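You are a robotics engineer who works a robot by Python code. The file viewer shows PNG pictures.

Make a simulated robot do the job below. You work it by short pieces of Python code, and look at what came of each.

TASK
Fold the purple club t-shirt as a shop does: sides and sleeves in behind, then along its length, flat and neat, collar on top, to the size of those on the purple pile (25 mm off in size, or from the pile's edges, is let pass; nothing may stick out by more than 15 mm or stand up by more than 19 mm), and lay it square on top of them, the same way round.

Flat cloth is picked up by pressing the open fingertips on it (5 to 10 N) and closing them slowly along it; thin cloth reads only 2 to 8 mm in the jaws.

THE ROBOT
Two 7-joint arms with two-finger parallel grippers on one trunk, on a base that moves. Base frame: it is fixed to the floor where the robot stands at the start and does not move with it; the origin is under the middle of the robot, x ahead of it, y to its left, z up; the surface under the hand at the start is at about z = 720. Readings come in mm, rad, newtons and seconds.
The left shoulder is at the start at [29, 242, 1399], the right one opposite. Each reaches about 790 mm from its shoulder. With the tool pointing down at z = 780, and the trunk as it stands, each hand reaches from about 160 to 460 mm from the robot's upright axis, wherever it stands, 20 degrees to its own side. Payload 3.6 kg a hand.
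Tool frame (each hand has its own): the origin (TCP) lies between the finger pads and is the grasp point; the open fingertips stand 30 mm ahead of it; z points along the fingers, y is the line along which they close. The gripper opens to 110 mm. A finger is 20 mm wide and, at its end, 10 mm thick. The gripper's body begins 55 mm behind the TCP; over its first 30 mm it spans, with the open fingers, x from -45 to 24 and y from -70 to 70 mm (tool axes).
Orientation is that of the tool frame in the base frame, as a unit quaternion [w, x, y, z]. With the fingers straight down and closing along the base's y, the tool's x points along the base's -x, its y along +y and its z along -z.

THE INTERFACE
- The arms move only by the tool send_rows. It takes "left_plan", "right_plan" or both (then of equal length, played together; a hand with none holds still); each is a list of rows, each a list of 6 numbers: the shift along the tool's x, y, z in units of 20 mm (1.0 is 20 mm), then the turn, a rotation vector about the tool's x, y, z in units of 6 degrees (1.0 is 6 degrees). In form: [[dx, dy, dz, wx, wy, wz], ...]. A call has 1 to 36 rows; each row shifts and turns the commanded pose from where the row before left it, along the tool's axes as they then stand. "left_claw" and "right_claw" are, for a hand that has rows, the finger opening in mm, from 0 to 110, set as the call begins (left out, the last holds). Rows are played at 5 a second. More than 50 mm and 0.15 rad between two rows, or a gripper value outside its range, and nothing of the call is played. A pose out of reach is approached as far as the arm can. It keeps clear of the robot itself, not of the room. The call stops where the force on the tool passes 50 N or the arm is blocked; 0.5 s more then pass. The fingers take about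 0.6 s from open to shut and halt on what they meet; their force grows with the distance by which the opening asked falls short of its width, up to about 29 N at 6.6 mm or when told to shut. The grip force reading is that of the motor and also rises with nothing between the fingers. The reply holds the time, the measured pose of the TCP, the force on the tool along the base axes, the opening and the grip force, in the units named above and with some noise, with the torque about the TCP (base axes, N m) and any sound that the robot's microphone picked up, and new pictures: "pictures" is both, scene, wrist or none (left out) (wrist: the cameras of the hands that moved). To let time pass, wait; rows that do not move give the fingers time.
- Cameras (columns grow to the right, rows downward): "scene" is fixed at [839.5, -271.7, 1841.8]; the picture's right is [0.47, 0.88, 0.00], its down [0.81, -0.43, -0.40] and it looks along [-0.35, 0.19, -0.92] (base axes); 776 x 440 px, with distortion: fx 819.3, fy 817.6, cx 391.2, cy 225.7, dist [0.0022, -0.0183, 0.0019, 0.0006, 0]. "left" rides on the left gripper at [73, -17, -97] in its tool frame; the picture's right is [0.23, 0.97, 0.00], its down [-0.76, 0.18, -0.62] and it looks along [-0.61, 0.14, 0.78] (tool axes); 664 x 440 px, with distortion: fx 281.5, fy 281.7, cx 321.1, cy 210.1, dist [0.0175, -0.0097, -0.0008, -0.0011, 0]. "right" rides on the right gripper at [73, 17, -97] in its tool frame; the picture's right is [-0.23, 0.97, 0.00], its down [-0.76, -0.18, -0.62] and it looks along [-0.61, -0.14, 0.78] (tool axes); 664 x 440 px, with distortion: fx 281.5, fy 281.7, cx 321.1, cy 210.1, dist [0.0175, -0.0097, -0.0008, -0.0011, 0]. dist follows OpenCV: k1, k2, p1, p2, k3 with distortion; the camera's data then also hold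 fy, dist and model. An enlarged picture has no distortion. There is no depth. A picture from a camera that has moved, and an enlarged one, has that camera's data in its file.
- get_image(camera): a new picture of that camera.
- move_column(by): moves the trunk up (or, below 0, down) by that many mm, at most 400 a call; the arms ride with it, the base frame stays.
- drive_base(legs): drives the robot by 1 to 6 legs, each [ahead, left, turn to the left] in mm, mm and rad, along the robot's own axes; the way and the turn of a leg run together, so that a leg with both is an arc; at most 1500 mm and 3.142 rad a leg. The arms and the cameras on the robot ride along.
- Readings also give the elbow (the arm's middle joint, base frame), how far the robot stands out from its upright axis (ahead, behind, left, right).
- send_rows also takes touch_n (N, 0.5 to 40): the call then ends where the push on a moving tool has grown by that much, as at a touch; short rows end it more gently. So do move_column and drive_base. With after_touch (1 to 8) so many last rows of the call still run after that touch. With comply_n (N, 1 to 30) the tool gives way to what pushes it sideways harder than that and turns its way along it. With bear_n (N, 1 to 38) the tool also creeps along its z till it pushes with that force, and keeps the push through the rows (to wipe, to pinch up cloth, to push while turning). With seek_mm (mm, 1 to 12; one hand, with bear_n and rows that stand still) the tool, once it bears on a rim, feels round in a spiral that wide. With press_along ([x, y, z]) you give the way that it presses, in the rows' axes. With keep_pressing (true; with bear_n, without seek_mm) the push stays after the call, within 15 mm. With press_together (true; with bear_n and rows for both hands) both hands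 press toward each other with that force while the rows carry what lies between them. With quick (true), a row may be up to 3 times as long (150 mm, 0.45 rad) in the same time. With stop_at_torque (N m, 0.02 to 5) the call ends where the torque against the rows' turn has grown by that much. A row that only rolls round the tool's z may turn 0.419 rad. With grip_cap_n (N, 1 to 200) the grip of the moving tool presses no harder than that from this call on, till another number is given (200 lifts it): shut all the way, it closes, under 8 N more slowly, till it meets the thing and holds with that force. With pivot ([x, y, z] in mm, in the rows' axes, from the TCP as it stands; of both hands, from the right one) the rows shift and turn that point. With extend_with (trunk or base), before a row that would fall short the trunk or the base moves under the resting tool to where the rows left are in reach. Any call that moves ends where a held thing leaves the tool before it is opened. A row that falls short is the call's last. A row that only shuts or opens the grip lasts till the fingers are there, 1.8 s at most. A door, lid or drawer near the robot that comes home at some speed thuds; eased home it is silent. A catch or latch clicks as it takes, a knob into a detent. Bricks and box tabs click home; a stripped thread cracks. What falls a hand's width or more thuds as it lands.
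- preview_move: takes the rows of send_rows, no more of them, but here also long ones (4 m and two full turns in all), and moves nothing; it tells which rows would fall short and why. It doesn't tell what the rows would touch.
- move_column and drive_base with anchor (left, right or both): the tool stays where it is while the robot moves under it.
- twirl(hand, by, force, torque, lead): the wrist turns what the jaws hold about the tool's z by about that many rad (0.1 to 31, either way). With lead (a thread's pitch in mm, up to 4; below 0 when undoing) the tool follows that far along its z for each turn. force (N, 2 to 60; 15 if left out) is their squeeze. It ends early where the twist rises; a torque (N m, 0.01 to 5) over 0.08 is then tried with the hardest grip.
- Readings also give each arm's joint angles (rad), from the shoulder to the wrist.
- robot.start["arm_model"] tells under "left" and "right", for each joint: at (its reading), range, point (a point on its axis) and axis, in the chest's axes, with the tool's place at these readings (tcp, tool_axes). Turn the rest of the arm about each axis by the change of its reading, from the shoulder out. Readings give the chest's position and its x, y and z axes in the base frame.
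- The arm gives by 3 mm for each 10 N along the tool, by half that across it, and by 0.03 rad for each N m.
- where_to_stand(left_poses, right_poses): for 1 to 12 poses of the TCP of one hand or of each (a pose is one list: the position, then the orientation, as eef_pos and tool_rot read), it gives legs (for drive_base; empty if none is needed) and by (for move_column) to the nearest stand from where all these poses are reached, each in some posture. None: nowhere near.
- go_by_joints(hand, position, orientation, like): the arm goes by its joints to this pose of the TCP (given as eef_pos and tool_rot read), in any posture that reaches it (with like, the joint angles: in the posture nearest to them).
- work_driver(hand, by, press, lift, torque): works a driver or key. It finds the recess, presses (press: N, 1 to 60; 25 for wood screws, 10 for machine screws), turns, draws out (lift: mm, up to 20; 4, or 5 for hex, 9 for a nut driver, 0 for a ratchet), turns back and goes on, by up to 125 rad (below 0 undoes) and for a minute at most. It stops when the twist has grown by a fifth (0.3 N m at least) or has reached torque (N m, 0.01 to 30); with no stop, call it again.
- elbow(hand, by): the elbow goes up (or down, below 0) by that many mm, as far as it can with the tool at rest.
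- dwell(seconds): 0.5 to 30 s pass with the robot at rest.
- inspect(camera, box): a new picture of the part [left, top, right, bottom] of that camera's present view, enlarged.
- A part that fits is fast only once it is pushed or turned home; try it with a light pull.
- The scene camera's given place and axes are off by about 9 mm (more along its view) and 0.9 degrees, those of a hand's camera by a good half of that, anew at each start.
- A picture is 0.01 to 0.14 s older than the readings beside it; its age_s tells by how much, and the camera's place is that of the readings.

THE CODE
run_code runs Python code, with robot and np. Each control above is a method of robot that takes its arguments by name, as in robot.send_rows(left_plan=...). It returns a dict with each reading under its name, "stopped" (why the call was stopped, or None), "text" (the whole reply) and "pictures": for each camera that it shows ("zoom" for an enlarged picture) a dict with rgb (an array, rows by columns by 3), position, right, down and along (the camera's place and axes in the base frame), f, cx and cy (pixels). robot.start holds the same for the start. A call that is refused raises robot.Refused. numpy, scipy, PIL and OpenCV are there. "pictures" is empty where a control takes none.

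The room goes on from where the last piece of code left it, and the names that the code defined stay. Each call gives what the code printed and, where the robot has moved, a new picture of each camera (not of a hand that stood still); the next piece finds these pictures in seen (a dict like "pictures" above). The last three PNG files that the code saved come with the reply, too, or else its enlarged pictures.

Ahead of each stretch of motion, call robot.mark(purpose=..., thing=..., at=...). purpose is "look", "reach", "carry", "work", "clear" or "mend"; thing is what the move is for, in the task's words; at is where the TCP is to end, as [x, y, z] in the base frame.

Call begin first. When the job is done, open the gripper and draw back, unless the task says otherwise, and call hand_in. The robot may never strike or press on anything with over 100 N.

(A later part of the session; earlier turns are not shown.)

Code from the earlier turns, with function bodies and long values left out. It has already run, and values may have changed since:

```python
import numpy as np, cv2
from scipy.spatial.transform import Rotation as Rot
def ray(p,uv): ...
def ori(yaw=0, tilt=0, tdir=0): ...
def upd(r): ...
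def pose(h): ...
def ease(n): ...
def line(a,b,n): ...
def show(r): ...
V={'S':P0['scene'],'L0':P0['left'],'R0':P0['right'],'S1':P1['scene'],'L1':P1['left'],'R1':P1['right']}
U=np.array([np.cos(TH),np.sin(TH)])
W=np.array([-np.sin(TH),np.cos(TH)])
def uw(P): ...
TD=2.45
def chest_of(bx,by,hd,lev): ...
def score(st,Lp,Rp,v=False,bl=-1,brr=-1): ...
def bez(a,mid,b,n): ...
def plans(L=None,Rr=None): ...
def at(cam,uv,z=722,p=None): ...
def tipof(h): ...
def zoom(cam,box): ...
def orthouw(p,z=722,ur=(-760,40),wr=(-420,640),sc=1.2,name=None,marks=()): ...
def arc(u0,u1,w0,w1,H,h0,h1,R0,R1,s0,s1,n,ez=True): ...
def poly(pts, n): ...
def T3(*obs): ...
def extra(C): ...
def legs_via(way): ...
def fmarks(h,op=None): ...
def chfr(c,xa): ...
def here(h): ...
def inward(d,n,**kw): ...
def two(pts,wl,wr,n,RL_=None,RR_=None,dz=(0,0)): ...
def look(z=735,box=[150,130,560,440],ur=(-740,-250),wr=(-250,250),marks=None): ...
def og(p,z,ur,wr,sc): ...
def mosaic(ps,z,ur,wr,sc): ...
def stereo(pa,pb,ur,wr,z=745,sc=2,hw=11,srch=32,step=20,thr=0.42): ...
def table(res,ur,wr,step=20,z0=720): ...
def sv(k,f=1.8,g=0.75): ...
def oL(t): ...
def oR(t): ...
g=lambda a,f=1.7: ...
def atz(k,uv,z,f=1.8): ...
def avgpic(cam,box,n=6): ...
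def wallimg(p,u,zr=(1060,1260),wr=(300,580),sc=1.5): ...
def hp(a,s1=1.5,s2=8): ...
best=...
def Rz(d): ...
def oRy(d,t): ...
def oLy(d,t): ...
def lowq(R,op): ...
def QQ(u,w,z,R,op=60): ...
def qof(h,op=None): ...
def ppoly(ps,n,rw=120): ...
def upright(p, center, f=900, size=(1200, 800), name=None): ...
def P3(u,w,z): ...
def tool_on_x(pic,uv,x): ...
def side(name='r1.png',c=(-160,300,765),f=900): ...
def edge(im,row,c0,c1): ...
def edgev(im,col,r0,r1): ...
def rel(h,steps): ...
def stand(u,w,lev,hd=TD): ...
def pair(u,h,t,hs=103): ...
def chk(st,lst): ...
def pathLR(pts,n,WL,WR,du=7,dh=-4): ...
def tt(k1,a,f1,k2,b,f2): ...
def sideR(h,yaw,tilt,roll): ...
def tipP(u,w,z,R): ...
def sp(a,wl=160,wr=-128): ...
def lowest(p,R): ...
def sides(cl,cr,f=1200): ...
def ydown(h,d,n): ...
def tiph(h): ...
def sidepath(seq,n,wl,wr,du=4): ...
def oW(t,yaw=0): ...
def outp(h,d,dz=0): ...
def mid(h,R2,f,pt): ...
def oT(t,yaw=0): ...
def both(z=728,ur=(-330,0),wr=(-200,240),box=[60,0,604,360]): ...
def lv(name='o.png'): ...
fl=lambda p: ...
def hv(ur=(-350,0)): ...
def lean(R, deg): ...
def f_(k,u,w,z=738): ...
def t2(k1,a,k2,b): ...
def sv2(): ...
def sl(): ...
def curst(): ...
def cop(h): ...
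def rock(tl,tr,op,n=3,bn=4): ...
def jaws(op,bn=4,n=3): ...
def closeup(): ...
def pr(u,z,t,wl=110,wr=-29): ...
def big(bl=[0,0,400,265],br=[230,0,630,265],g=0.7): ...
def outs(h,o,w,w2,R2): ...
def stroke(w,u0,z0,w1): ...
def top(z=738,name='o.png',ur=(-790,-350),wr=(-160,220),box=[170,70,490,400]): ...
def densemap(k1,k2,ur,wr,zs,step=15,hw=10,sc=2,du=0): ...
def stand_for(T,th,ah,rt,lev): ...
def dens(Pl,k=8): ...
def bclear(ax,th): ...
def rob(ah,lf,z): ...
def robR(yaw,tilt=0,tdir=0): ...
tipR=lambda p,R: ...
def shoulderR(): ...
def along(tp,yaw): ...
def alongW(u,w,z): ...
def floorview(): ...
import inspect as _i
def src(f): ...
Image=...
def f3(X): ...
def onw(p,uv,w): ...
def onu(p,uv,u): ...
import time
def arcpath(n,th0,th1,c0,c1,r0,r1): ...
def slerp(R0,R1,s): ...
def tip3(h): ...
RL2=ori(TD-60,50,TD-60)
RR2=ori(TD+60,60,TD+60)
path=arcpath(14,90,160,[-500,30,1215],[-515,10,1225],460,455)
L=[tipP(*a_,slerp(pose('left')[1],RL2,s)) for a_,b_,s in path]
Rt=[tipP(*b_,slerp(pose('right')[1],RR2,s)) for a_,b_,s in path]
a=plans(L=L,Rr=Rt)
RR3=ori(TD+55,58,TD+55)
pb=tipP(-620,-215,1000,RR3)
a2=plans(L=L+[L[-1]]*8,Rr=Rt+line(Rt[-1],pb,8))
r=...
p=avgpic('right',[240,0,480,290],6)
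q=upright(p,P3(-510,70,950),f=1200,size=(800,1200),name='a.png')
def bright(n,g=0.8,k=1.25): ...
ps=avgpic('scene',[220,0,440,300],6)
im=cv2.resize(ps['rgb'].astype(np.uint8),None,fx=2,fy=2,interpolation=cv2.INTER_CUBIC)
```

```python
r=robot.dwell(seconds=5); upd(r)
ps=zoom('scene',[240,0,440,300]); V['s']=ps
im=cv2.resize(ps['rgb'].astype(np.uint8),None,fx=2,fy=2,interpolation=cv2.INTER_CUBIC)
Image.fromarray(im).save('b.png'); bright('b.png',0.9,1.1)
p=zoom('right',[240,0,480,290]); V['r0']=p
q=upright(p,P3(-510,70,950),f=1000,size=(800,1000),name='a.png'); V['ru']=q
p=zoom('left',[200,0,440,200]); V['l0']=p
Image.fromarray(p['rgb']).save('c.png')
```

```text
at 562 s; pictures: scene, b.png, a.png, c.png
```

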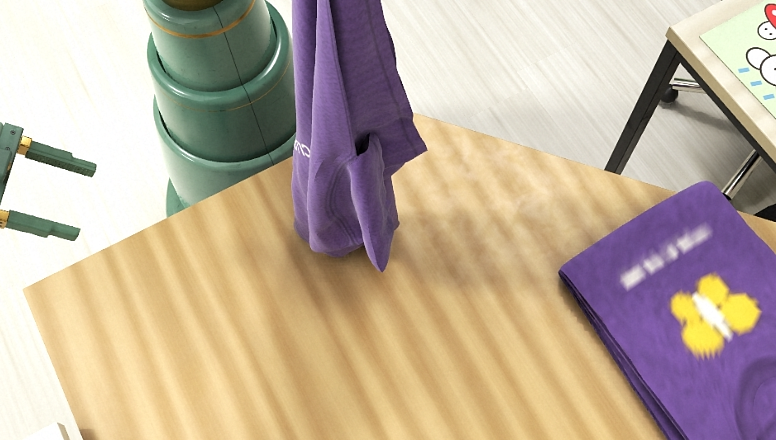

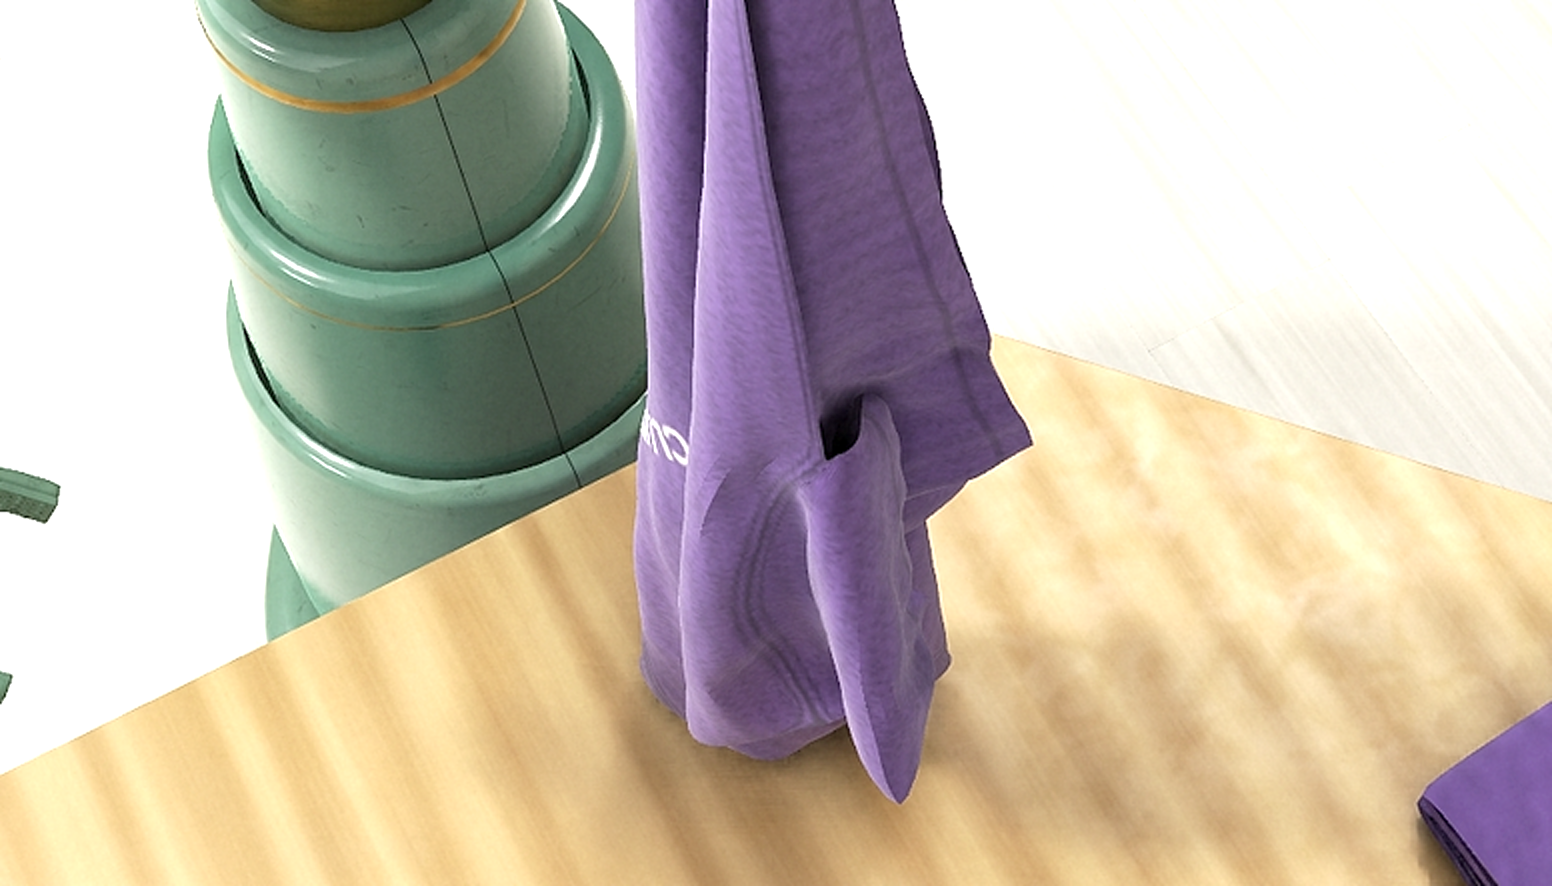

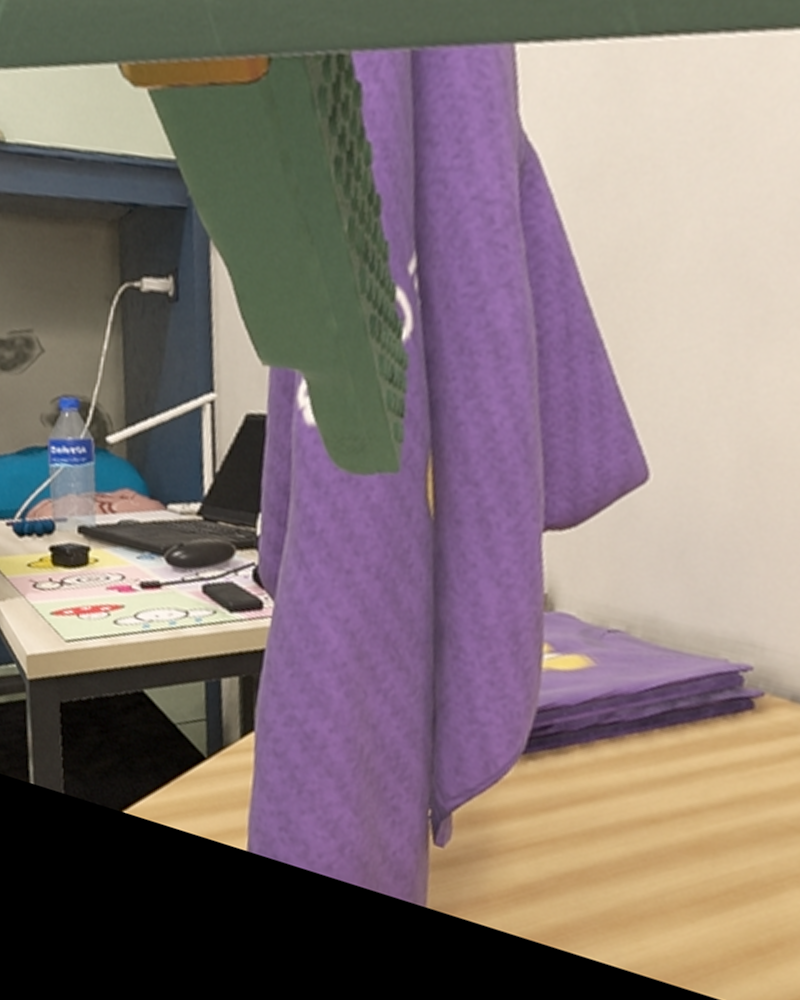

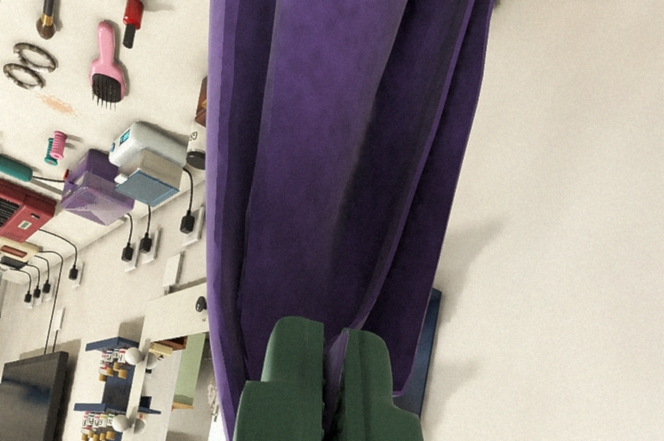

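```python
A=P3(*tip3('left'))
d=np.array(ray(V['s'],(1031/2,443/2))).reshape(3); o=np.array(V['s']['position'],float); d/=np.linalg.norm(d)
for t in range(850,1150,25):
    X=o+t*d; print(t,f3(X),np.linalg.norm(X-A).round(0))
print(curst())
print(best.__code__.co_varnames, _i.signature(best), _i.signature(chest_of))
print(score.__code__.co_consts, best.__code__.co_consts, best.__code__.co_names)
print(robot.start['arm_model']['left'])
```

```text
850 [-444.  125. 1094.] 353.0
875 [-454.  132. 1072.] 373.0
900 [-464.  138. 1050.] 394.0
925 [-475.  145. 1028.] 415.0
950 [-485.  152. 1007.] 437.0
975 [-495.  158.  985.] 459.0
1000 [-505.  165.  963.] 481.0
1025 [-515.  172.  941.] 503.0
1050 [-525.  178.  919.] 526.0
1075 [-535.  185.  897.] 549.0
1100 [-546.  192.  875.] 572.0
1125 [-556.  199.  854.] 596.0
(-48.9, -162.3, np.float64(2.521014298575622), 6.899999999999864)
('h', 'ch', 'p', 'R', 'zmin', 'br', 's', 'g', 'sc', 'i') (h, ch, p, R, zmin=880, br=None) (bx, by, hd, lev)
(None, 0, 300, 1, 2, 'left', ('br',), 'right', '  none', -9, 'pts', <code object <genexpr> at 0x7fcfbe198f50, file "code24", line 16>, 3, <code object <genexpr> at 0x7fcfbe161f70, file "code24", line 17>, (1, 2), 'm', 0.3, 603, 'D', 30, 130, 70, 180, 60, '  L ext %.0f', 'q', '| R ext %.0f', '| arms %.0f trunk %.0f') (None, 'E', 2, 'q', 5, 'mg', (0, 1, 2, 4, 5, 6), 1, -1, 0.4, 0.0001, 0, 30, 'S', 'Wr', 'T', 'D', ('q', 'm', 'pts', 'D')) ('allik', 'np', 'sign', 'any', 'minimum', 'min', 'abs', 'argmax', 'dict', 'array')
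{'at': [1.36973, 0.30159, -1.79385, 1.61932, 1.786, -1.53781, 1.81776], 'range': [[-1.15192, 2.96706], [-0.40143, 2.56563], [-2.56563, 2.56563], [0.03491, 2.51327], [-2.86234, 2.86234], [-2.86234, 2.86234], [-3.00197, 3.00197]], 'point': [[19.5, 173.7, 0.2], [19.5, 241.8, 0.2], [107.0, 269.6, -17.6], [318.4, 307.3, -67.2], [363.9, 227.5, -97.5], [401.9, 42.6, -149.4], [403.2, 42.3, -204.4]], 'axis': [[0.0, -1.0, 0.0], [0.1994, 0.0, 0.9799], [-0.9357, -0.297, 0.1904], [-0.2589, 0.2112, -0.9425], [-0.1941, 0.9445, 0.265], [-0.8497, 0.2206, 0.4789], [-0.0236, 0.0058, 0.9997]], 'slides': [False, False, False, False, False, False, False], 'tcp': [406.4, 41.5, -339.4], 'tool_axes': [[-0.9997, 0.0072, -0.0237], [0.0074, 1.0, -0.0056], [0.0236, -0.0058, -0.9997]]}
at 562 s; pictures: none, as the robot has not moved
```

```python
stA=stand(-938,37,-369); print(stA)
ch=chest_of(*stA)
def oLin(t,inw=0):
    # left hand, x inward, tilt toward wall, lean inward
    R=oR(t)
    return Rot.from_rotvec(np.r_[U[:2],0]*np.radians(-inw)).as_matrix()@R
print(U,W,oLin(45,20).round(2))
for nm,R in [('oL45',oL(45)),('in45',oLin(45)),('in45,20',oLin(45,20)),('in55,0',oLin(55)),('in55,20',oLin(55,20))]:
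    for u in [-115,-70]:
        p,_=tipP(u,250,735,R)
        for br in [-1,1]:
            b=best('left',ch,p,R,br=br)
            print(nm,u,br,None if b is None else (np.round(b['q'],2),round(b['m'],2),round(b['D'])))
for R,w in [(oR(45),-205),(oR(55),-205)]:
  for u in [-115,-70]:
    p,_=tipP(u,w,735,R)
    for br in [-1,1]:
        b=best('right',ch,p,R,br=br); print('R',u,br,None if b is None else (np.round(b['q'],2),round(b['m'],2),round(b['D'])))
```

```text
(np.float64(-5.024238938176497), np.float64(-174.03101100944448), 2.45, -369)
[0.99908591 0.04274754] [-0.04274754  0.99908591] [[ 0.04 -0.7   0.72]
 [-0.94 -0.27 -0.21]
 [ 0.34 -0.66 -0.66]]
oL45 -115 -1 (array([ 1.86,  0.39, -2.04,  1.01,  1.23, -0.69, -0.28]), np.float64(0.52), 553)
oL45 -115 1 (array([ 1.86,  0.39, -2.04,  1.01, -2.27,  0.69,  2.5 ]), np.float64(0.5), 553)
oL45 -70 -1 (array([ 1.79,  0.15, -2.14,  0.48,  1.78, -0.57, -0.85]), np.float64(0.42), 597)
oL45 -70 1 (array([ 1.79,  0.15, -2.14,  0.48, -1.65,  0.57,  2.  ]), np.float64(0.42), 597)
in45 -115 -1 (array([ 1.47,  0.4 , -1.19,  1.01,  0.93, -1.04,  2.58]), np.float64(0.42), 553)
in45 -115 1 (array([ 1.86,  0.39, -2.04,  1.01, -2.27,  0.69, -0.64]), np.float64(0.52), 553)
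in45 -70 -1 (array([ 1.79,  0.15, -2.14,  0.48,  1.78, -0.57,  2.29]), np.float64(0.42), 597)
in45 -70 1 (array([ 1.79,  0.15, -2.14,  0.48, -1.65,  0.57, -1.14]), np.float64(0.42), 597)
in45,20 -115 -1 (array([ 1.77,  0.5 , -1.89,  1.  ,  1.48, -0.44,  2.57]), np.float64(0.43), 555)
in45,20 -115 1 (array([ 1.77,  0.5 , -1.89,  1.  , -1.88,  0.44, -0.8 ]), np.float64(0.44), 555)
in45,20 -70 -1 (array([ 1.75,  0.22, -2.08,  0.43,  2.45, -0.47,  1.77]), np.float64(0.41), 599)
in45,20 -70 1 (array([ 1.75,  0.22, -2.08,  0.43, -0.93,  0.47, -1.61]), np.float64(0.47), 599)
in55,0 -115 -1 (array([ 1.33,  0.44, -1.08,  1.14,  0.6 , -0.94,  2.69]), np.float64(0.31), 537)
in55,0 -115 1 (array([ 1.98,  0.33, -2.41,  1.14, -2.72,  0.55,  0.16]), np.float64(0.15), 537)
in55,0 -70 -1 (array([ 1.52,  0.3 , -1.32,  0.74,  0.74, -0.69,  2.58]), np.float64(0.42), 580)
in55,0 -70 1 (array([ 1.79,  0.25, -2.14,  0.74, -2.37,  0.45, -0.39]), np.float64(0.43), 580)
in55,20 -115 -1 (array([ 1.87,  0.48, -2.18,  1.12,  0.47, -0.32, -2.57]), np.float64(0.32), 539)
in55,20 -115 1 (array([ 1.57,  0.56, -1.59,  1.12, -2.63,  0.5 , -0.37]), np.float64(0.24), 539)
in55,20 -70 -1 (array([ 1.54,  0.37, -1.42,  0.72,  1.14, -0.41,  2.44]), np.float64(0.41), 582)
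in55,20 -70 1 (array([ 1.54,  0.37, -1.42,  0.72, -2.21,  0.41, -0.91]), np.float64(0.41), 582)
R -115 -1 (array([ 1.85,  0.45, -2.01,  1.02,  1.23, -0.67, -0.36]), np.float64(0.56), 552)
R -115 1 (array([ 1.85,  0.45, -2.01,  1.02, -2.25,  0.67,  2.43]), np.float64(0.56), 552)
R -70 -1 (array([ 1.78,  0.21, -2.09,  0.5 ,  1.78, -0.56, -0.92]), np.float64(0.47), 596)
R -70 1 (array([ 1.78,  0.21, -2.09,  0.5 , -1.64,  0.56,  1.93]), np.float64(0.47), 596)
R -115 -1 (array([ 1.86,  0.48, -2.13,  1.14,  0.71, -0.6 ,  0.16]), np.float64(0.44), 536)
R -115 1 (array([ 1.77,  0.52, -1.93,  1.14, -2.76,  0.66,  2.82]), np.float64(0.1), 536)
R -70 -1 (array([ 1.8 ,  0.31, -2.14,  0.75,  1.02, -0.41, -0.22]), np.float64(0.41), 579)
R -70 1 (array([ 1.74,  0.34, -1.96,  0.75, -2.4 ,  0.47,  2.59]), np.float64(0.42), 579)
at 562 s; pictures: none, as the robot has not moved
```

```python
for tl_,inw in [(55,15),(45,25),(60,0)]:
    RL3=oLin(tl_,inw)
    p3=tipP(-490,120,1555,RL3)
    rv=Rot.from_matrix(pose('left')[1].T@RL3).as_rotvec(); print(np.degrees(rv).round(0),np.degrees(np.linalg.norm(rv)).round(0))
    t0=tip3('left'); t1=np.array([-490,120,1555.])
    n=30
    L=[tipP(*(t0+(t1-t0)*min(1,(i+1)/12)**1.0),slerp(pose('left')[1],RL3,s)) for i,s in enumerate(ease(n))]
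    a=plans(L=L)
    print(np.abs(a['left_plan']).max(0), np.linalg.norm(np.array(a['left_plan'])[:,3:],axis=1).max())
    print(robot.preview_move(**a)['text'])
    b=best('left',chest_of(*curst()),p3[0],RL3,br=-1); print(None if b is None else (np.round(b['q'],2),round(b['m'],2),round(b['D'])))
```

```text
[ -23.  -45. -132.] 142.0
[0.39150506 0.14552521 0.36777454 0.16169007 0.31524329 0.91908037] 0.985002913983249
left hand would fall short: row 30 (row 30: joint 1, 7 at its end (1 is at the shoulder); short by 2.0 mm and 0.052 rad; another posture of the arm reaches the last pose; with extend_with the robot looks for a place from which the rows are in reach)
(array([ 1.84,  0.35, -0.91,  1.81,  1.9 , -2.39, -2.49]), np.float64(0.47), 416)
[ -17.  -33. -144.] 149.0
[0.38122895 0.15984268 0.36786566 0.12084524 0.23142314 0.99968826] 1.033216748187926
every row is in reach
(array([ 1.74,  0.31, -0.71,  1.72,  2.03, -2.44, -2.46]), np.float64(0.42), 436)
[ -34.  -50. -118.] 132.0
[0.40587897 0.14044051 0.36769705 0.23554698 0.34470801 0.81650975] 0.9170573407641283
every row is in reach
(array([ 1.99,  0.36, -1.14,  1.82,  1.89, -2.35, -2.59]), np.float64(0.41), 414)
at 562 s; pictures: scene
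```

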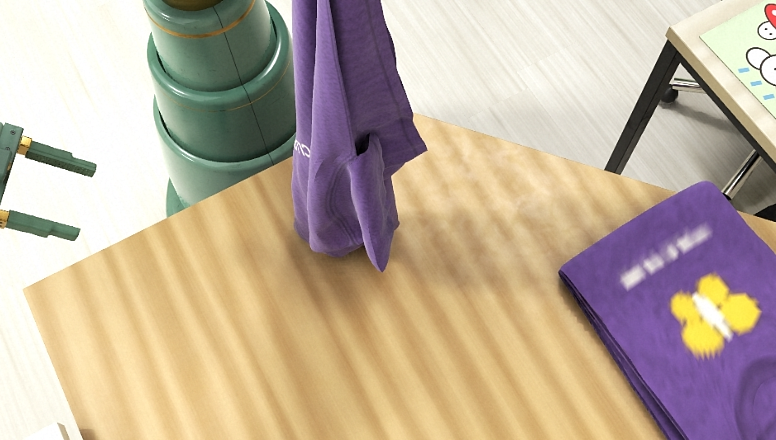

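```python
RL3=oLin(45,25)@Rot.from_euler('z',8,degrees=True).as_matrix()
t0=tip3('left'); n=34
L=[]
for i in range(n):
    s=(i+1)/n
    sm=lambda x: (lambda y:y*y*(3-2*y))(min(max(x,0),1))
    z=t0[2]+(1560-t0[2])*sm(s/0.28)-70*sm((s-0.8)/0.2)
    uu=t0[0]+25*sm(s); ww=t0[1]+20*sm(s)
    L.append(tipP(uu,ww,z,slerp(pose('left')[1],RL3,sm((s-0.08)/0.8))))
RR4=ori(TD+48,68,TD+48)
pr=tipP(-660,-110,1040,RR4)
Rt=line(pose('right'),pr,n)
a=plans(L=L,Rr=Rt)
print(np.linalg.norm(np.array(a['left_plan'])[:,3:],axis=1).max())
pv=robot.preview_move(**a)['text']; print(pv)
if pv.startswith('every') and np.linalg.norm(np.array(a['left_plan'])[:,3:],axis=1).max()<1.43:
    robot.mark(purpose="mend",thing="second hem corner of the purple t-shirt",at=[float(x) for x in L[-1][0]])
    r=robot.send_rows(**a); upd(r); show(r)
    r=robot.dwell(seconds=2); upd(r)
```

```text
1.296804388408362
every row is in reach
t 569.0 stopped: None
left [ 418.5  -76.5 1510. ] z [ 0.72 -0.27 -0.64] y [-0.69 -0.2  -0.69] F [0.1, 0.5, -1.4] open 2.7 grip 29.0 elbow [66.1, 158.9, 1691.9] q [2.89, 0.304, -2.435, 1.881, 2.227, -0.604, 3.007]
right [ 261.4 -330.7 1051.6] z [ 0.59  0.71 -0.38] y [-0.77  0.64  0.01] F [-0.3, 1.1, -0.1] open 70.1 grip 0.0 elbow [-132.9, -400.9, 1116.0] q [-0.457, -0.051, 0.279, 2.173, 1.58, -1.412, -0.848]
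base [-48.9, -162.3, 0.044] chest [-43.3, -162.6, 1406.1] [0.9989, 0.0412, -0.0223] travel [-520.0, 243.0] out [500.0, 300.0, 390.0, 360.0]
["left joints allow a turn about the tool's z of: [6.283, -0.175]", "right joints allow a turn about the tool's z of: [3.84, -2.094]"]
at 572 s; pictures: scene, right, left
```

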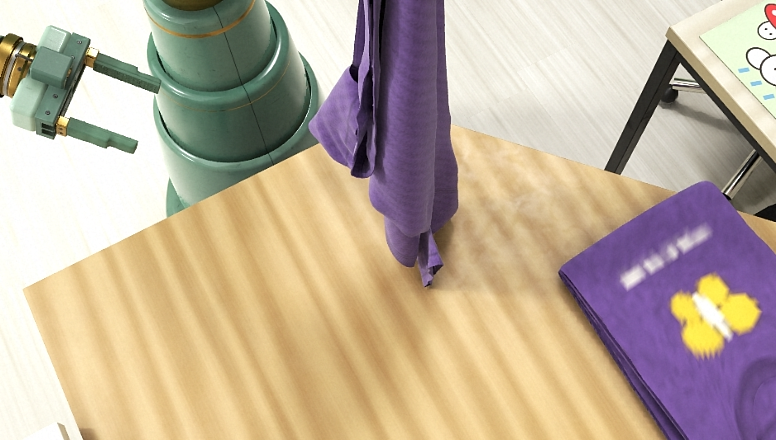

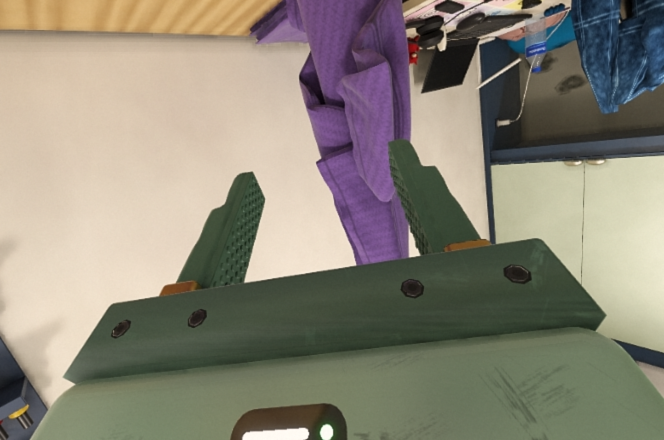

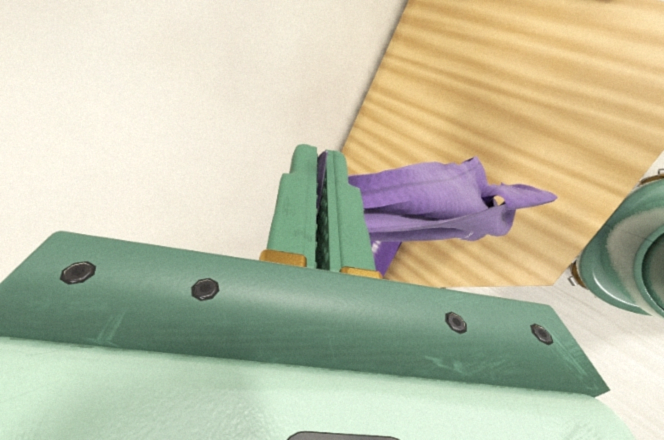

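```python
r=robot.dwell(seconds=4); upd(r)
ps=zoom('scene',[290,0,490,220]); V['s']=ps
im=cv2.resize(ps['rgb'].astype(np.uint8),None,fx=2,fy=2,interpolation=cv2.INTER_CUBIC)
Image.fromarray(im).save('b.png'); bright('b.png',0.9,1.1)
p=zoom('right',[240,0,480,290]); V['r0']=p
q=upright(p,P3(-470,90,1030),f=1200,size=(800,1100),name='a.png'); V['ru']=q
p=zoom('left',[350,120,570,270]); V['l0']=p
Image.fromarray(p['rgb']).save('c.png')
```

```text
at 578 s; pictures: scene, b.png, a.png, c.png
```

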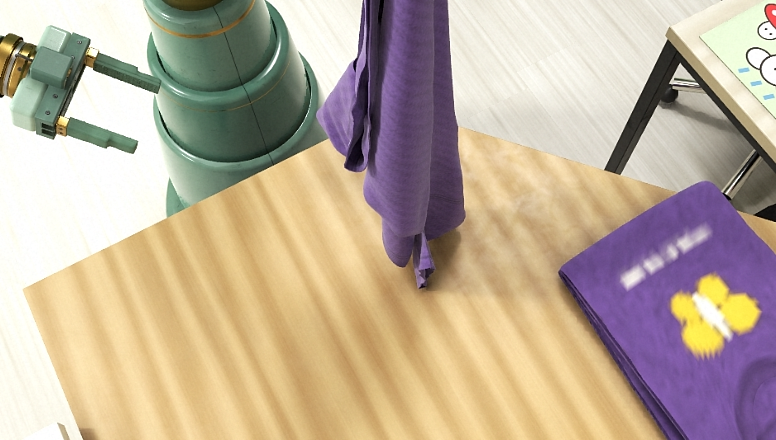

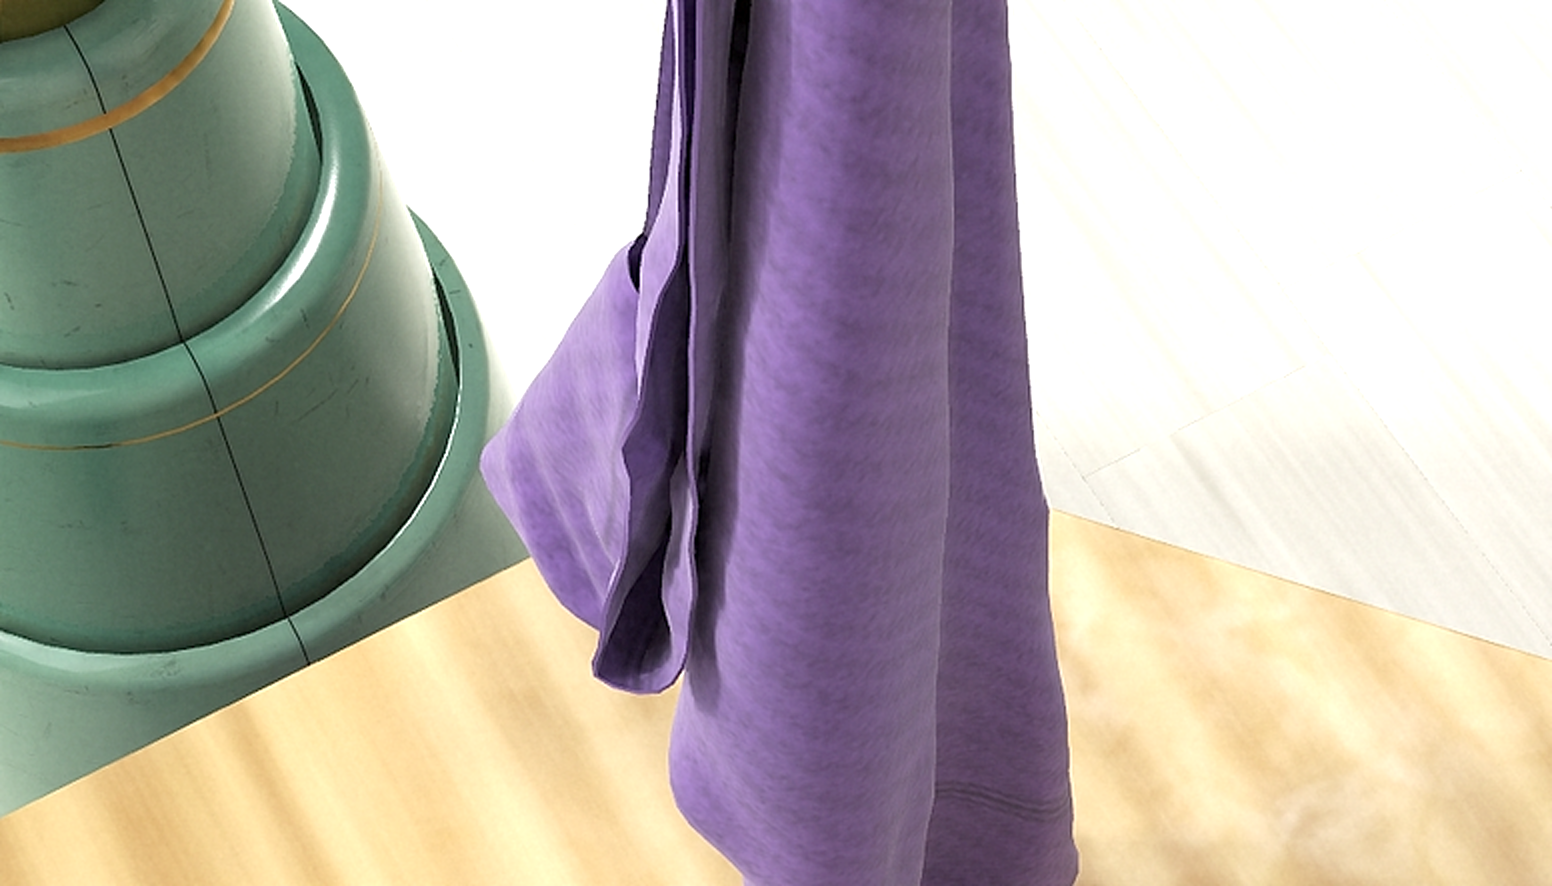

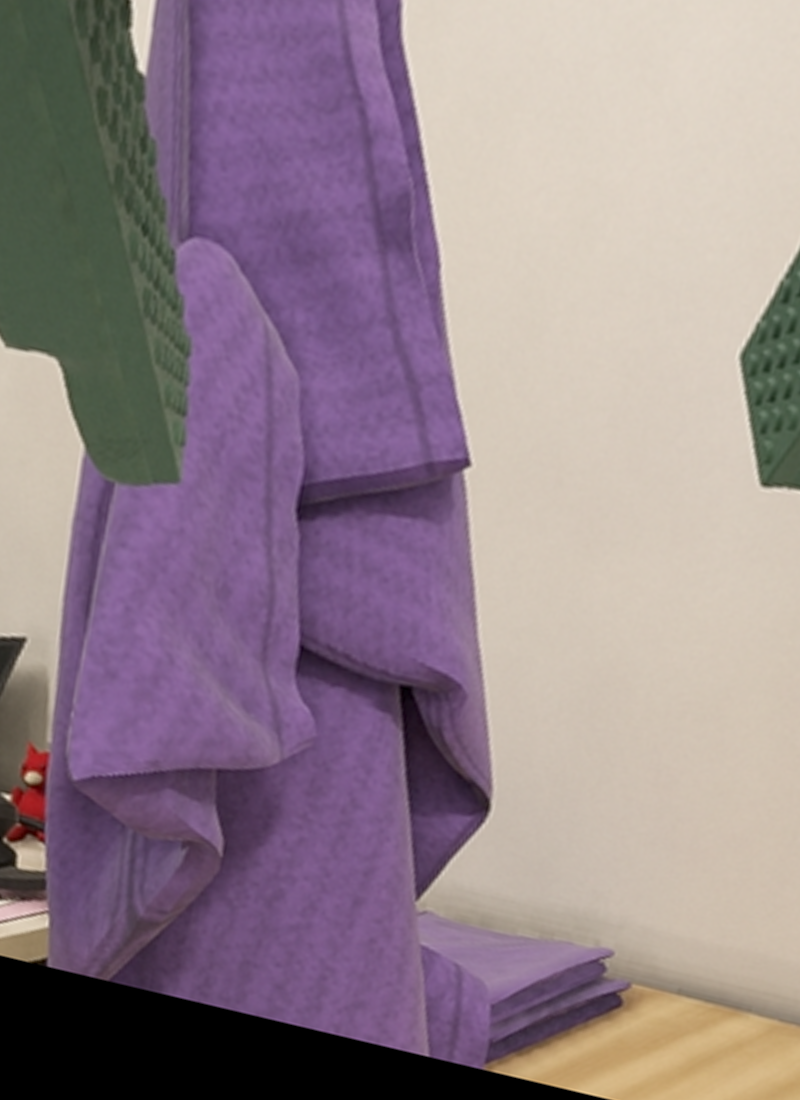

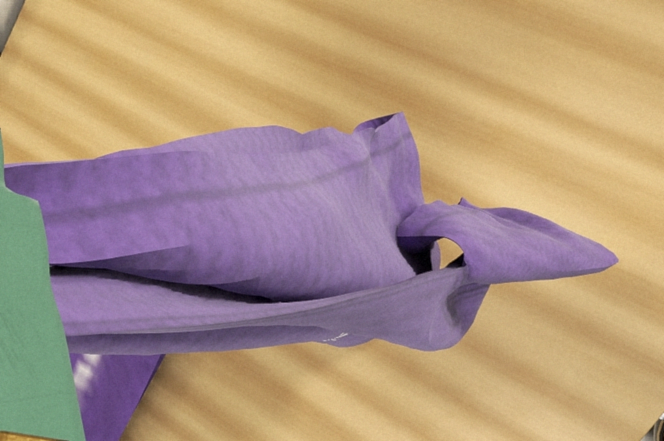

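```python
print(tt('ru',(468,462),1,'s',(630,692),2))
print(tt('ru',(468,462),1,'l0',(402,114),1))
print(tt('s',(600,680),2,'l0',(402,114),1))
print(tt('ru',(310,497),1,'l0',(424,205),1))
print(tt('ru',(75,778),1,'l0',(618,260),1), tt('ru',(75,778),1,'s',(481,462),2))
print(tt('ru',(200,238),1,'l0',(400,238),1))
```

```text
([-475.9, 53.8, 1058.7], [[-2.6, -1.3], [-0.4, 1.7]])
([-486.6, 45.8, 1056.6], [[-6.2, 1.0], [-0.9, -3.4]])
([-486.9, 48.7, 1053.8], [[-3.1, 0.4], [-2.6, 2.0]])
([-519.8, 85.9, 1045.9], [[-9.4, 0.5], [-2.1, -5.0]])
([-614.4, 70.2, 968.7], [[-17.2, -0.2], [-4.8, -6.4]]) ([-611.3, 70.0, 969.2], [[-5.8, -3.3], [-0.2, 2.8]])
([-534.4, 109.6, 1132.0], [[20.3, -0.0], [6.3, 12.0]])
at 578 s; pictures: none, as the robot has not moved
```

```python
for hd,tl_ in [(90,75),(85,75),(100,75),(90,60)]:
    RB=ori(TD+hd,tl_,TD+hd)
    d=np.array([np.cos(np.radians(hd)),np.sin(np.radians(hd))])
    g=np.array([-484,52])
    pre=tipP(*(g-45*d),1066,RB); pre0=tipP(*(g-110*d+[-25,0]),1062,slerp(pose('right')[1],RB,0.8))
    fin=tipP(*(g+22*d),1064,RB)
    Rt=ppoly([pose('right'),pre0,pre],12)
    a=plans(Rr=Rt+line(pre,fin,4))
    print(hd,tl_,robot.preview_move(**a)['text'])
```

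```text
90 75 every row is in reach
85 75 every row is in reach
100 75 every row is in reach
90 60 every row is in reach
at 578 s; pictures: scene
```

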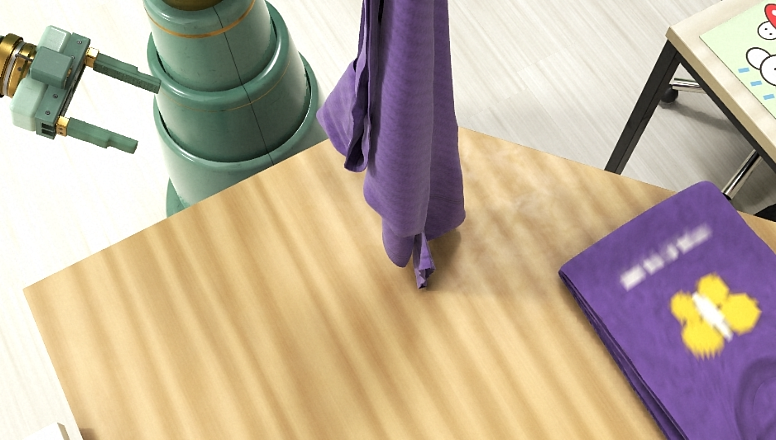

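```python
hd,tl_=102,75
RB=ori(TD+hd,tl_,TD+hd)
d=np.array([np.cos(np.radians(hd)),np.sin(np.radians(hd))])
g=np.array([-484,52])
pre=tipP(*(g-40*d),1068,RB); pre0=tipP(*(g-110*d+[-40,0]),1064,slerp(pose('right')[1],RB,0.75))
Rt=ppoly([pose('right'),pre0,pre],14)
a=plans(Rr=Rt)
print(np.linalg.norm(np.array(a['right_plan'])[:,3:],axis=1).max(),robot.preview_move(**a)['text'])
robot.mark(purpose="mend",thing="second hem corner of the purple t-shirt",at=[float(x) for x in pre[0]])
r=robot.send_rows(**a,right_claw=60); upd(r); show(r)
p=zoom('right',[180,40,480,290]); V['r1']=p
Image.fromarray(p['rgb']).save('a.png')
p=zoom('left',[400,90,580,220]); V['l1']=p
Image.fromarray(p['rgb']).save('c.png')
```

```text
0.8506957445934835 every row is in reach
t 581.0 stopped: None
left [ 418.6  -76.8 1509.7] z [ 0.72 -0.27 -0.64] y [-0.69 -0.2  -0.69] F [0.1, 0.6, -1.4] open 2.7 grip 29.5 elbow [66.9, 158.9, 1692.0] q [2.89, 0.304, -2.435, 1.881, 2.225, -0.604, 3.009]
right [ 465.7 -206.  1077.2] z [-0.24  0.94 -0.26] y [-0.97 -0.25 -0.  ] F [0.1, 1.5, -0.2] open 60.2 grip 0.0 elbow [237.0, -404.0, 1218.0] q [0.857, 0.054, -0.197, 0.522, 2.154, -2.04, -1.15]
base [-48.9, -162.3, 0.044] chest [-43.2, -162.9, 1406.0] [0.9989, 0.0412, -0.0224] travel [-520.0, 243.0] out [610.0, 300.0, 390.0, 300.0]
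["right joints allow a turn about the tool's z of: [4.363, -1.92]"]
at 581 s; pictures: scene, right, a.png, c.png
```

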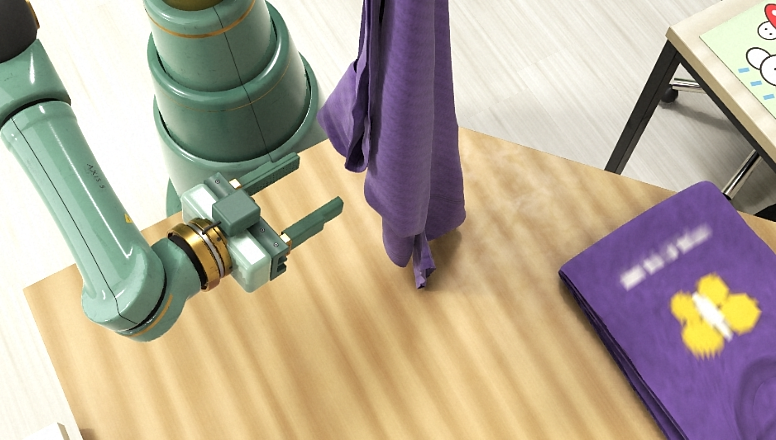

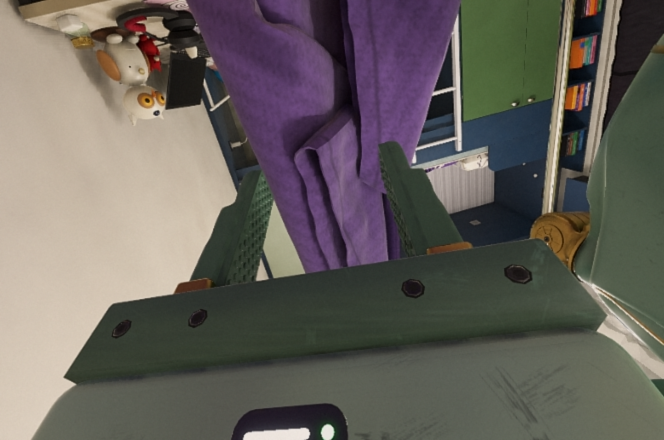

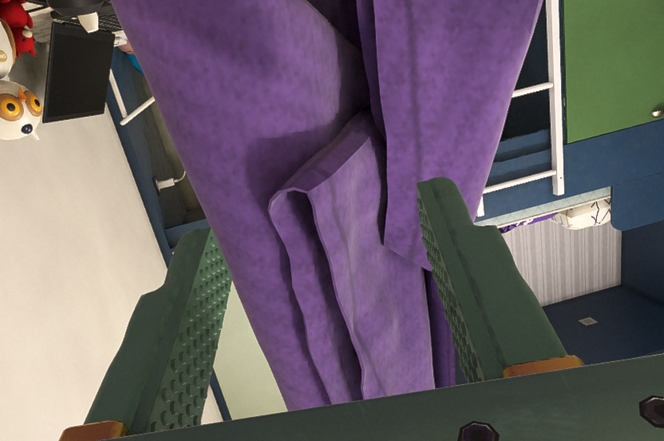

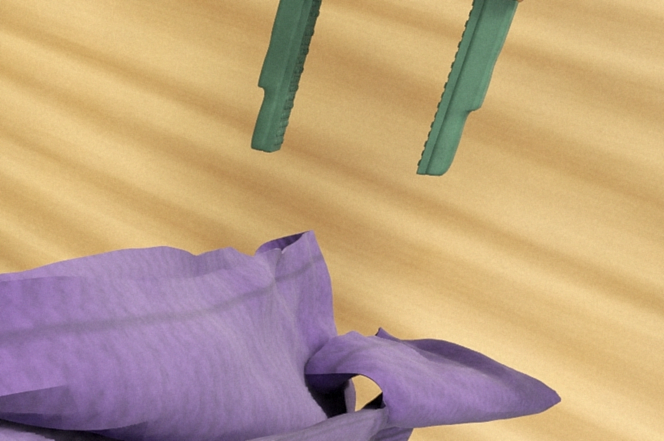

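```python
p,R=pose('right')
for a_,b_ in [((304,192),(312,231)),((272,200),(272,240)),((420,180),(444,175)),((190,230),(253,149))]:
    X,e=tt('r1',a_,1,'l1',b_,1); print(X,e,(R.T@(P3(*X)-p)).round(1))
X,e=tt('r1',(304,192),1,'ru',(468,462),1); print(X,e,(R.T@(P3(*X)-p)).round(1))
X,e=tt('r1',(365,112),1,'ru',(310,503),1); print(X,e,(R.T@(P3(*X)-p)).round(1))
```

```text
[-482.7, 47.5, 1060.3] [[14.1, -5.9], [-11.5, -4.2]] [-0.   0.5 66.2]
[-470.1, 58.1, 1062.1] [[10.8, -5.0], [-8.8, -4.0]] [ -3.7 -14.   73.3]
[-515.9, 6.3, 1058.5] [[30.8, -7.3], [-22.5, -1.7]] [10.1 41.5 34.3]
[-441.1, 20.8, 1058.1] [[6.9, -4.2], [-4.1, -2.9]] [ 11.1 -34.7  33.3]
[-477.6, 50.8, 1059.8] [[-1.2, -5.1], [0.9, -5.7]] [-0.1 -5.1 68.5]
[-513.6, 88.4, 1043.4] [[0.6, 2.8], [-0.1, 3.5]] [  4.4  22.4 115.4]
at 581 s; pictures: none, as the robot has not moved
```

```python
p,R=pose('right'); fin=(p+R@np.array([-5,-6,63.]),R)
a=plans(Rr=line((p,R),fin,5)); pv=robot.preview_move(**a)['text']; print(pv)
robot.mark(purpose="mend",thing="second hem corner of the purple t-shirt",at=[float(x) for x in fin[0]])
r=robot.send_rows(**a,right_claw=52); upd(r)
p_=zoom('right',[180,40,480,290]); Image.fromarray(p_['rgb']).save('a.png')
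r=robot.send_rows(right_plan=[[0]*6]*4,right_claw=0,grip_cap_n=200); upd(r); show(r)
p_=zoom('left',[400,90,580,220]); Image.fromarray(p_['rgb']).save('c.png')
```

```text
every row is in reach
t 584.7 stopped: None
left [ 418.7  -76.5 1509.6] z [ 0.72 -0.27 -0.64] y [-0.69 -0.2  -0.69] F [0.1, 0.6, -1.4] open 2.7 grip 29.1 elbow [66.9, 158.9, 1692.0] q [2.89, 0.304, -2.435, 1.881, 2.225, -0.604, 3.009]
right [ 456.  -144.4 1065.8] z [-0.24  0.94 -0.26] y [-0.97 -0.25 -0.  ] F [0.0, 1.4, -0.3] open 2.7 grip 29.1 elbow [235.0, -370.1, 1217.8] q [0.855, -0.052, -0.218, 0.478, 2.042, -1.89, -1.236]
base [-48.9, -162.3, 0.044] chest [-43.0, -162.6, 1406.0] [0.9989, 0.0412, -0.0225] travel [-520.0, 243.0] out [600.0, 300.0, 390.0, 300.0]
["right joints allow a turn about the tool's z of: [4.363, -1.745]"]
at 585 s; pictures: scene, right, a.png, c.png
```

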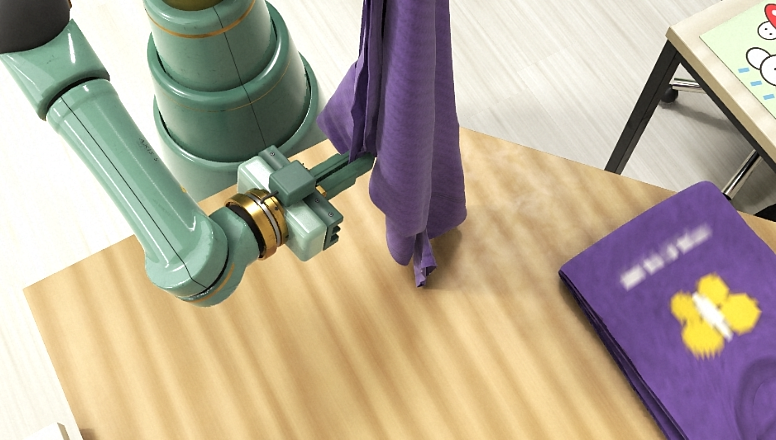

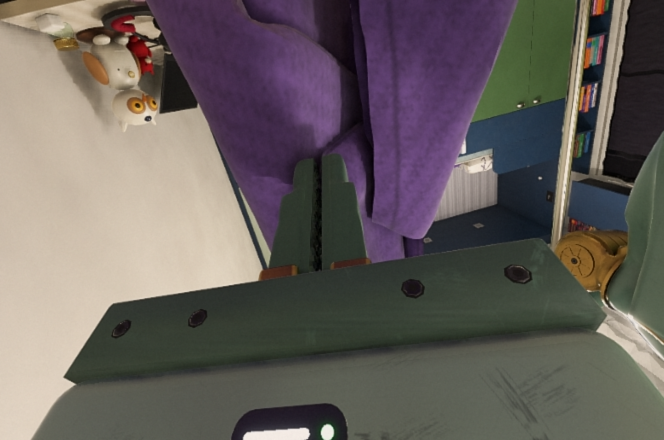

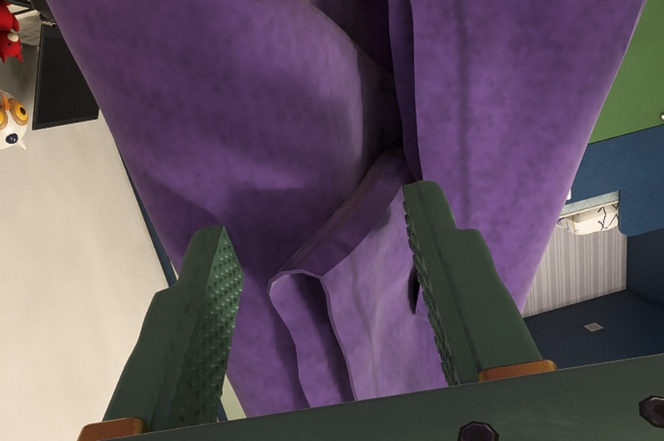

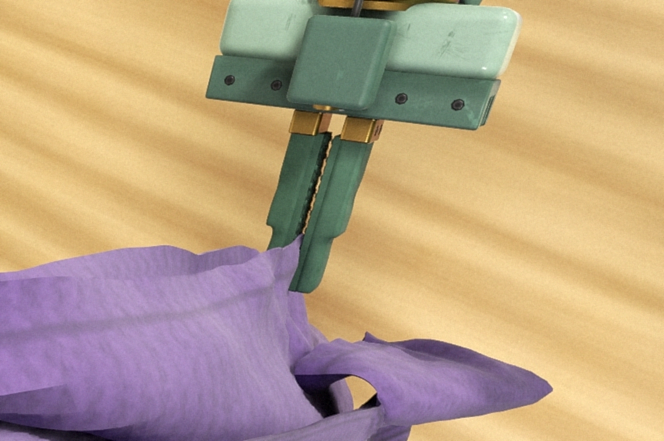

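```python
tl,tr=tip3('left'),tip3('right'); print(tl,tr,np.linalg.norm(tl-tr))
c0=(tl+tr)/2; th0=np.degrees(np.arctan2(tl[1]-tr[1],-(tl[2]-tr[2]))); print(th0)
for zz,tl_,inw in [(1440,55,15),(1440,65,10),(1400,55,10)]:
    RL4=oLin(tl_,inw); RR5=oR(tl_)
    path=arcpath(22,th0,90,c0,[-510,25,zz],433,430)
    L=[tipP(*a_,slerp(pose('left')[1],RL4,s)) for a_,b_,s in path]
    Rt=[tipP(*b_,slerp(pose('right')[1],RR5,s)) for a_,b_,s in path]
    a=plans(L=L,Rr=Rt)
    print(np.linalg.norm(np.array(a['right_plan'])[:,3:],axis=1).max(),np.linalg.norm(np.array(a['right_plan'])[:,:3],axis=1).max())
    print(robot.preview_move(**a)['text'])
```

```text
[-489.24272034  107.3801562  1490.40853882] [-482.1089481    75.25782172 1058.06170892] 433.5971821934069
175.7508678587535
0.9053436023067559 1.382918216498499
left hand would fall short: row 11, 13, 15, 17, 18, 20, 22 (row 11: joint 1, 7 at its end (1 is at the shoulder); short by 7.0 mm and 0.017 rad; another posture of the arm reaches the last pose; with extend_with the robot looks for a place from which the rows are in reach)
0.9612322393427437 1.3706197147256274
left hand would fall short: row 7, 9, 10, 11, 12, 13, 14, 15, 16, 17, 18, 19, 20, 21, 22 (row 7: joint 1, 7 at its end (1 is at the shoulder); short by 11.0 mm and 0.017 rad; another posture of the arm reaches the last pose; with extend_with the robot looks for a place from which the rows are in reach)
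0.9053436023067559 1.2880083497424524
left hand would fall short: row 10, 12, 14, 15, 16, 17, 18, 19, 20, 21, 22 (row 10: joint 1, 7 at its end (1 is at the shoulder); short by 11.0 mm and 0.017 rad; another posture of the arm reaches the last pose; with extend_with the robot looks for a place from which the rows are in reach)
at 585 s; pictures: scene
```

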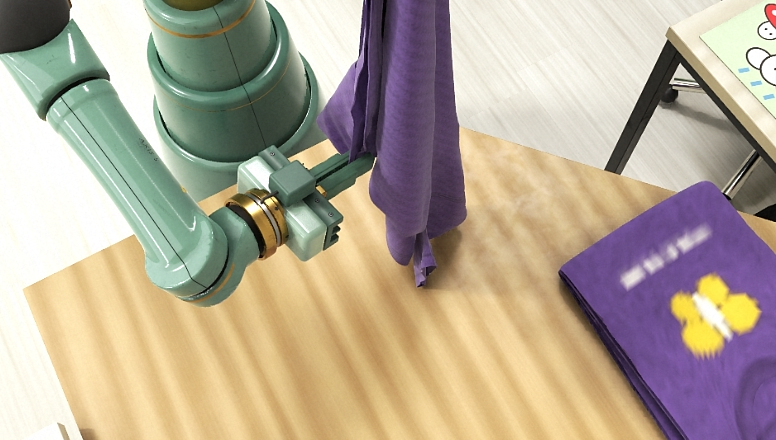

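```python
Rz=lambda d: Rot.from_euler('z',d,degrees=True).as_matrix()
for zz,tl_,inw,rz in [(1430,45,25,20),(1430,45,25,30),(1430,45,25,40),(1430,40,35,30)]:
    RL4=oLin(tl_,inw)@Rz(rz); RR5=oR(55)
    path=arcpath(22,th0,90,c0,[-510,25,zz],433,428)
    L=[tipP(*a_,slerp(pose('left')[1],RL4,min(1,s*1.5))) for a_,b_,s in path]
    Rt=[tipP(*b_,slerp(pose('right')[1],RR5,s)) for a_,b_,s in path]
    a=plans(L=L,Rr=Rt)
    print(rz,robot.preview_move(**a)['text'])
```

```text
20 every row is in reach
30 every row is in reach
40 every row is in reach
30 every row is in reach
at 585 s; pictures: scene
```

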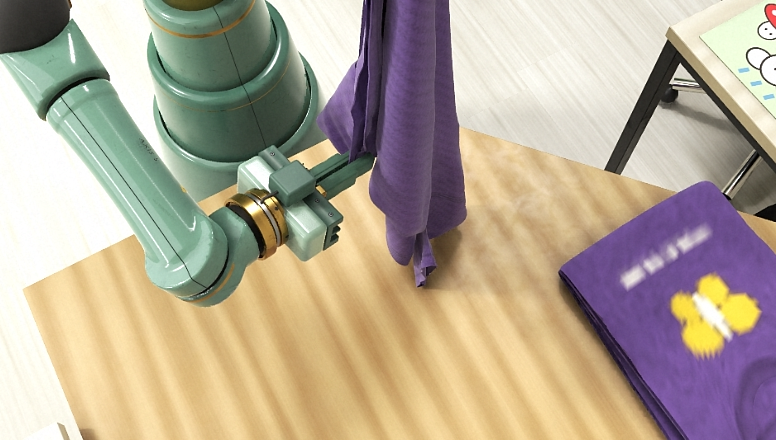

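```python
RL4=oLin(45,25)@Rz(22); RR5=oR(55)
path=arcpath(24,th0,90,c0,[-510,25,1440],433,428)
L=[tipP(*a_,slerp(pose('left')[1],RL4,min(1,s*1.5))) for a_,b_,s in path]
Rt=[tipP(*b_,slerp(pose('right')[1],RR5,s)) for a_,b_,s in path]
a=plans(L=L,Rr=Rt)
pv=robot.preview_move(**a)['text']; print(pv)
if pv.startswith('every'):
    robot.mark(purpose="mend",thing="purple t-shirt, spread by its hem",at=[float(x) for x in Rt[-1][0]])
    r=robot.send_rows(**a); upd(r); show(r)
    time.sleep(1.5)
```

```text
every row is in reach
t 590.0 stopped: None
left [ 392.3   53.7 1459. ] z [ 0.72 -0.27 -0.64] y [-0.66  0.03 -0.75] F [0.5, -0.9, -0.7] open 2.7 grip 28.7 elbow [75.1, 329.7, 1561.0] q [2.581, 0.984, -2.108, 2.147, 1.85, -1.063, 2.89]
right [ 407.  -383.5 1456.4] z [ 0.82  0.04 -0.57] y [-0.57 -0.02 -0.82] F [-0.1, 1.1, -0.5] open 2.7 grip 29.5 elbow [222.9, -606.2, 1374.0] q [1.347, 0.801, -0.628, 2.264, 1.878, -2.457, 0.349]
base [-48.9, -162.3, 0.044] chest [-43.2, -162.7, 1407.2] [0.9989, 0.0412, -0.0221] travel [-520.0, 243.0] out [480.0, 300.0, 560.0, 530.0]
["left joints allow a turn about the tool's z of: [5.934, -0.175]", "right joints allow a turn about the tool's z of: [2.793, -3.491]"]
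at 590 s; pictures: scene, right, left
```

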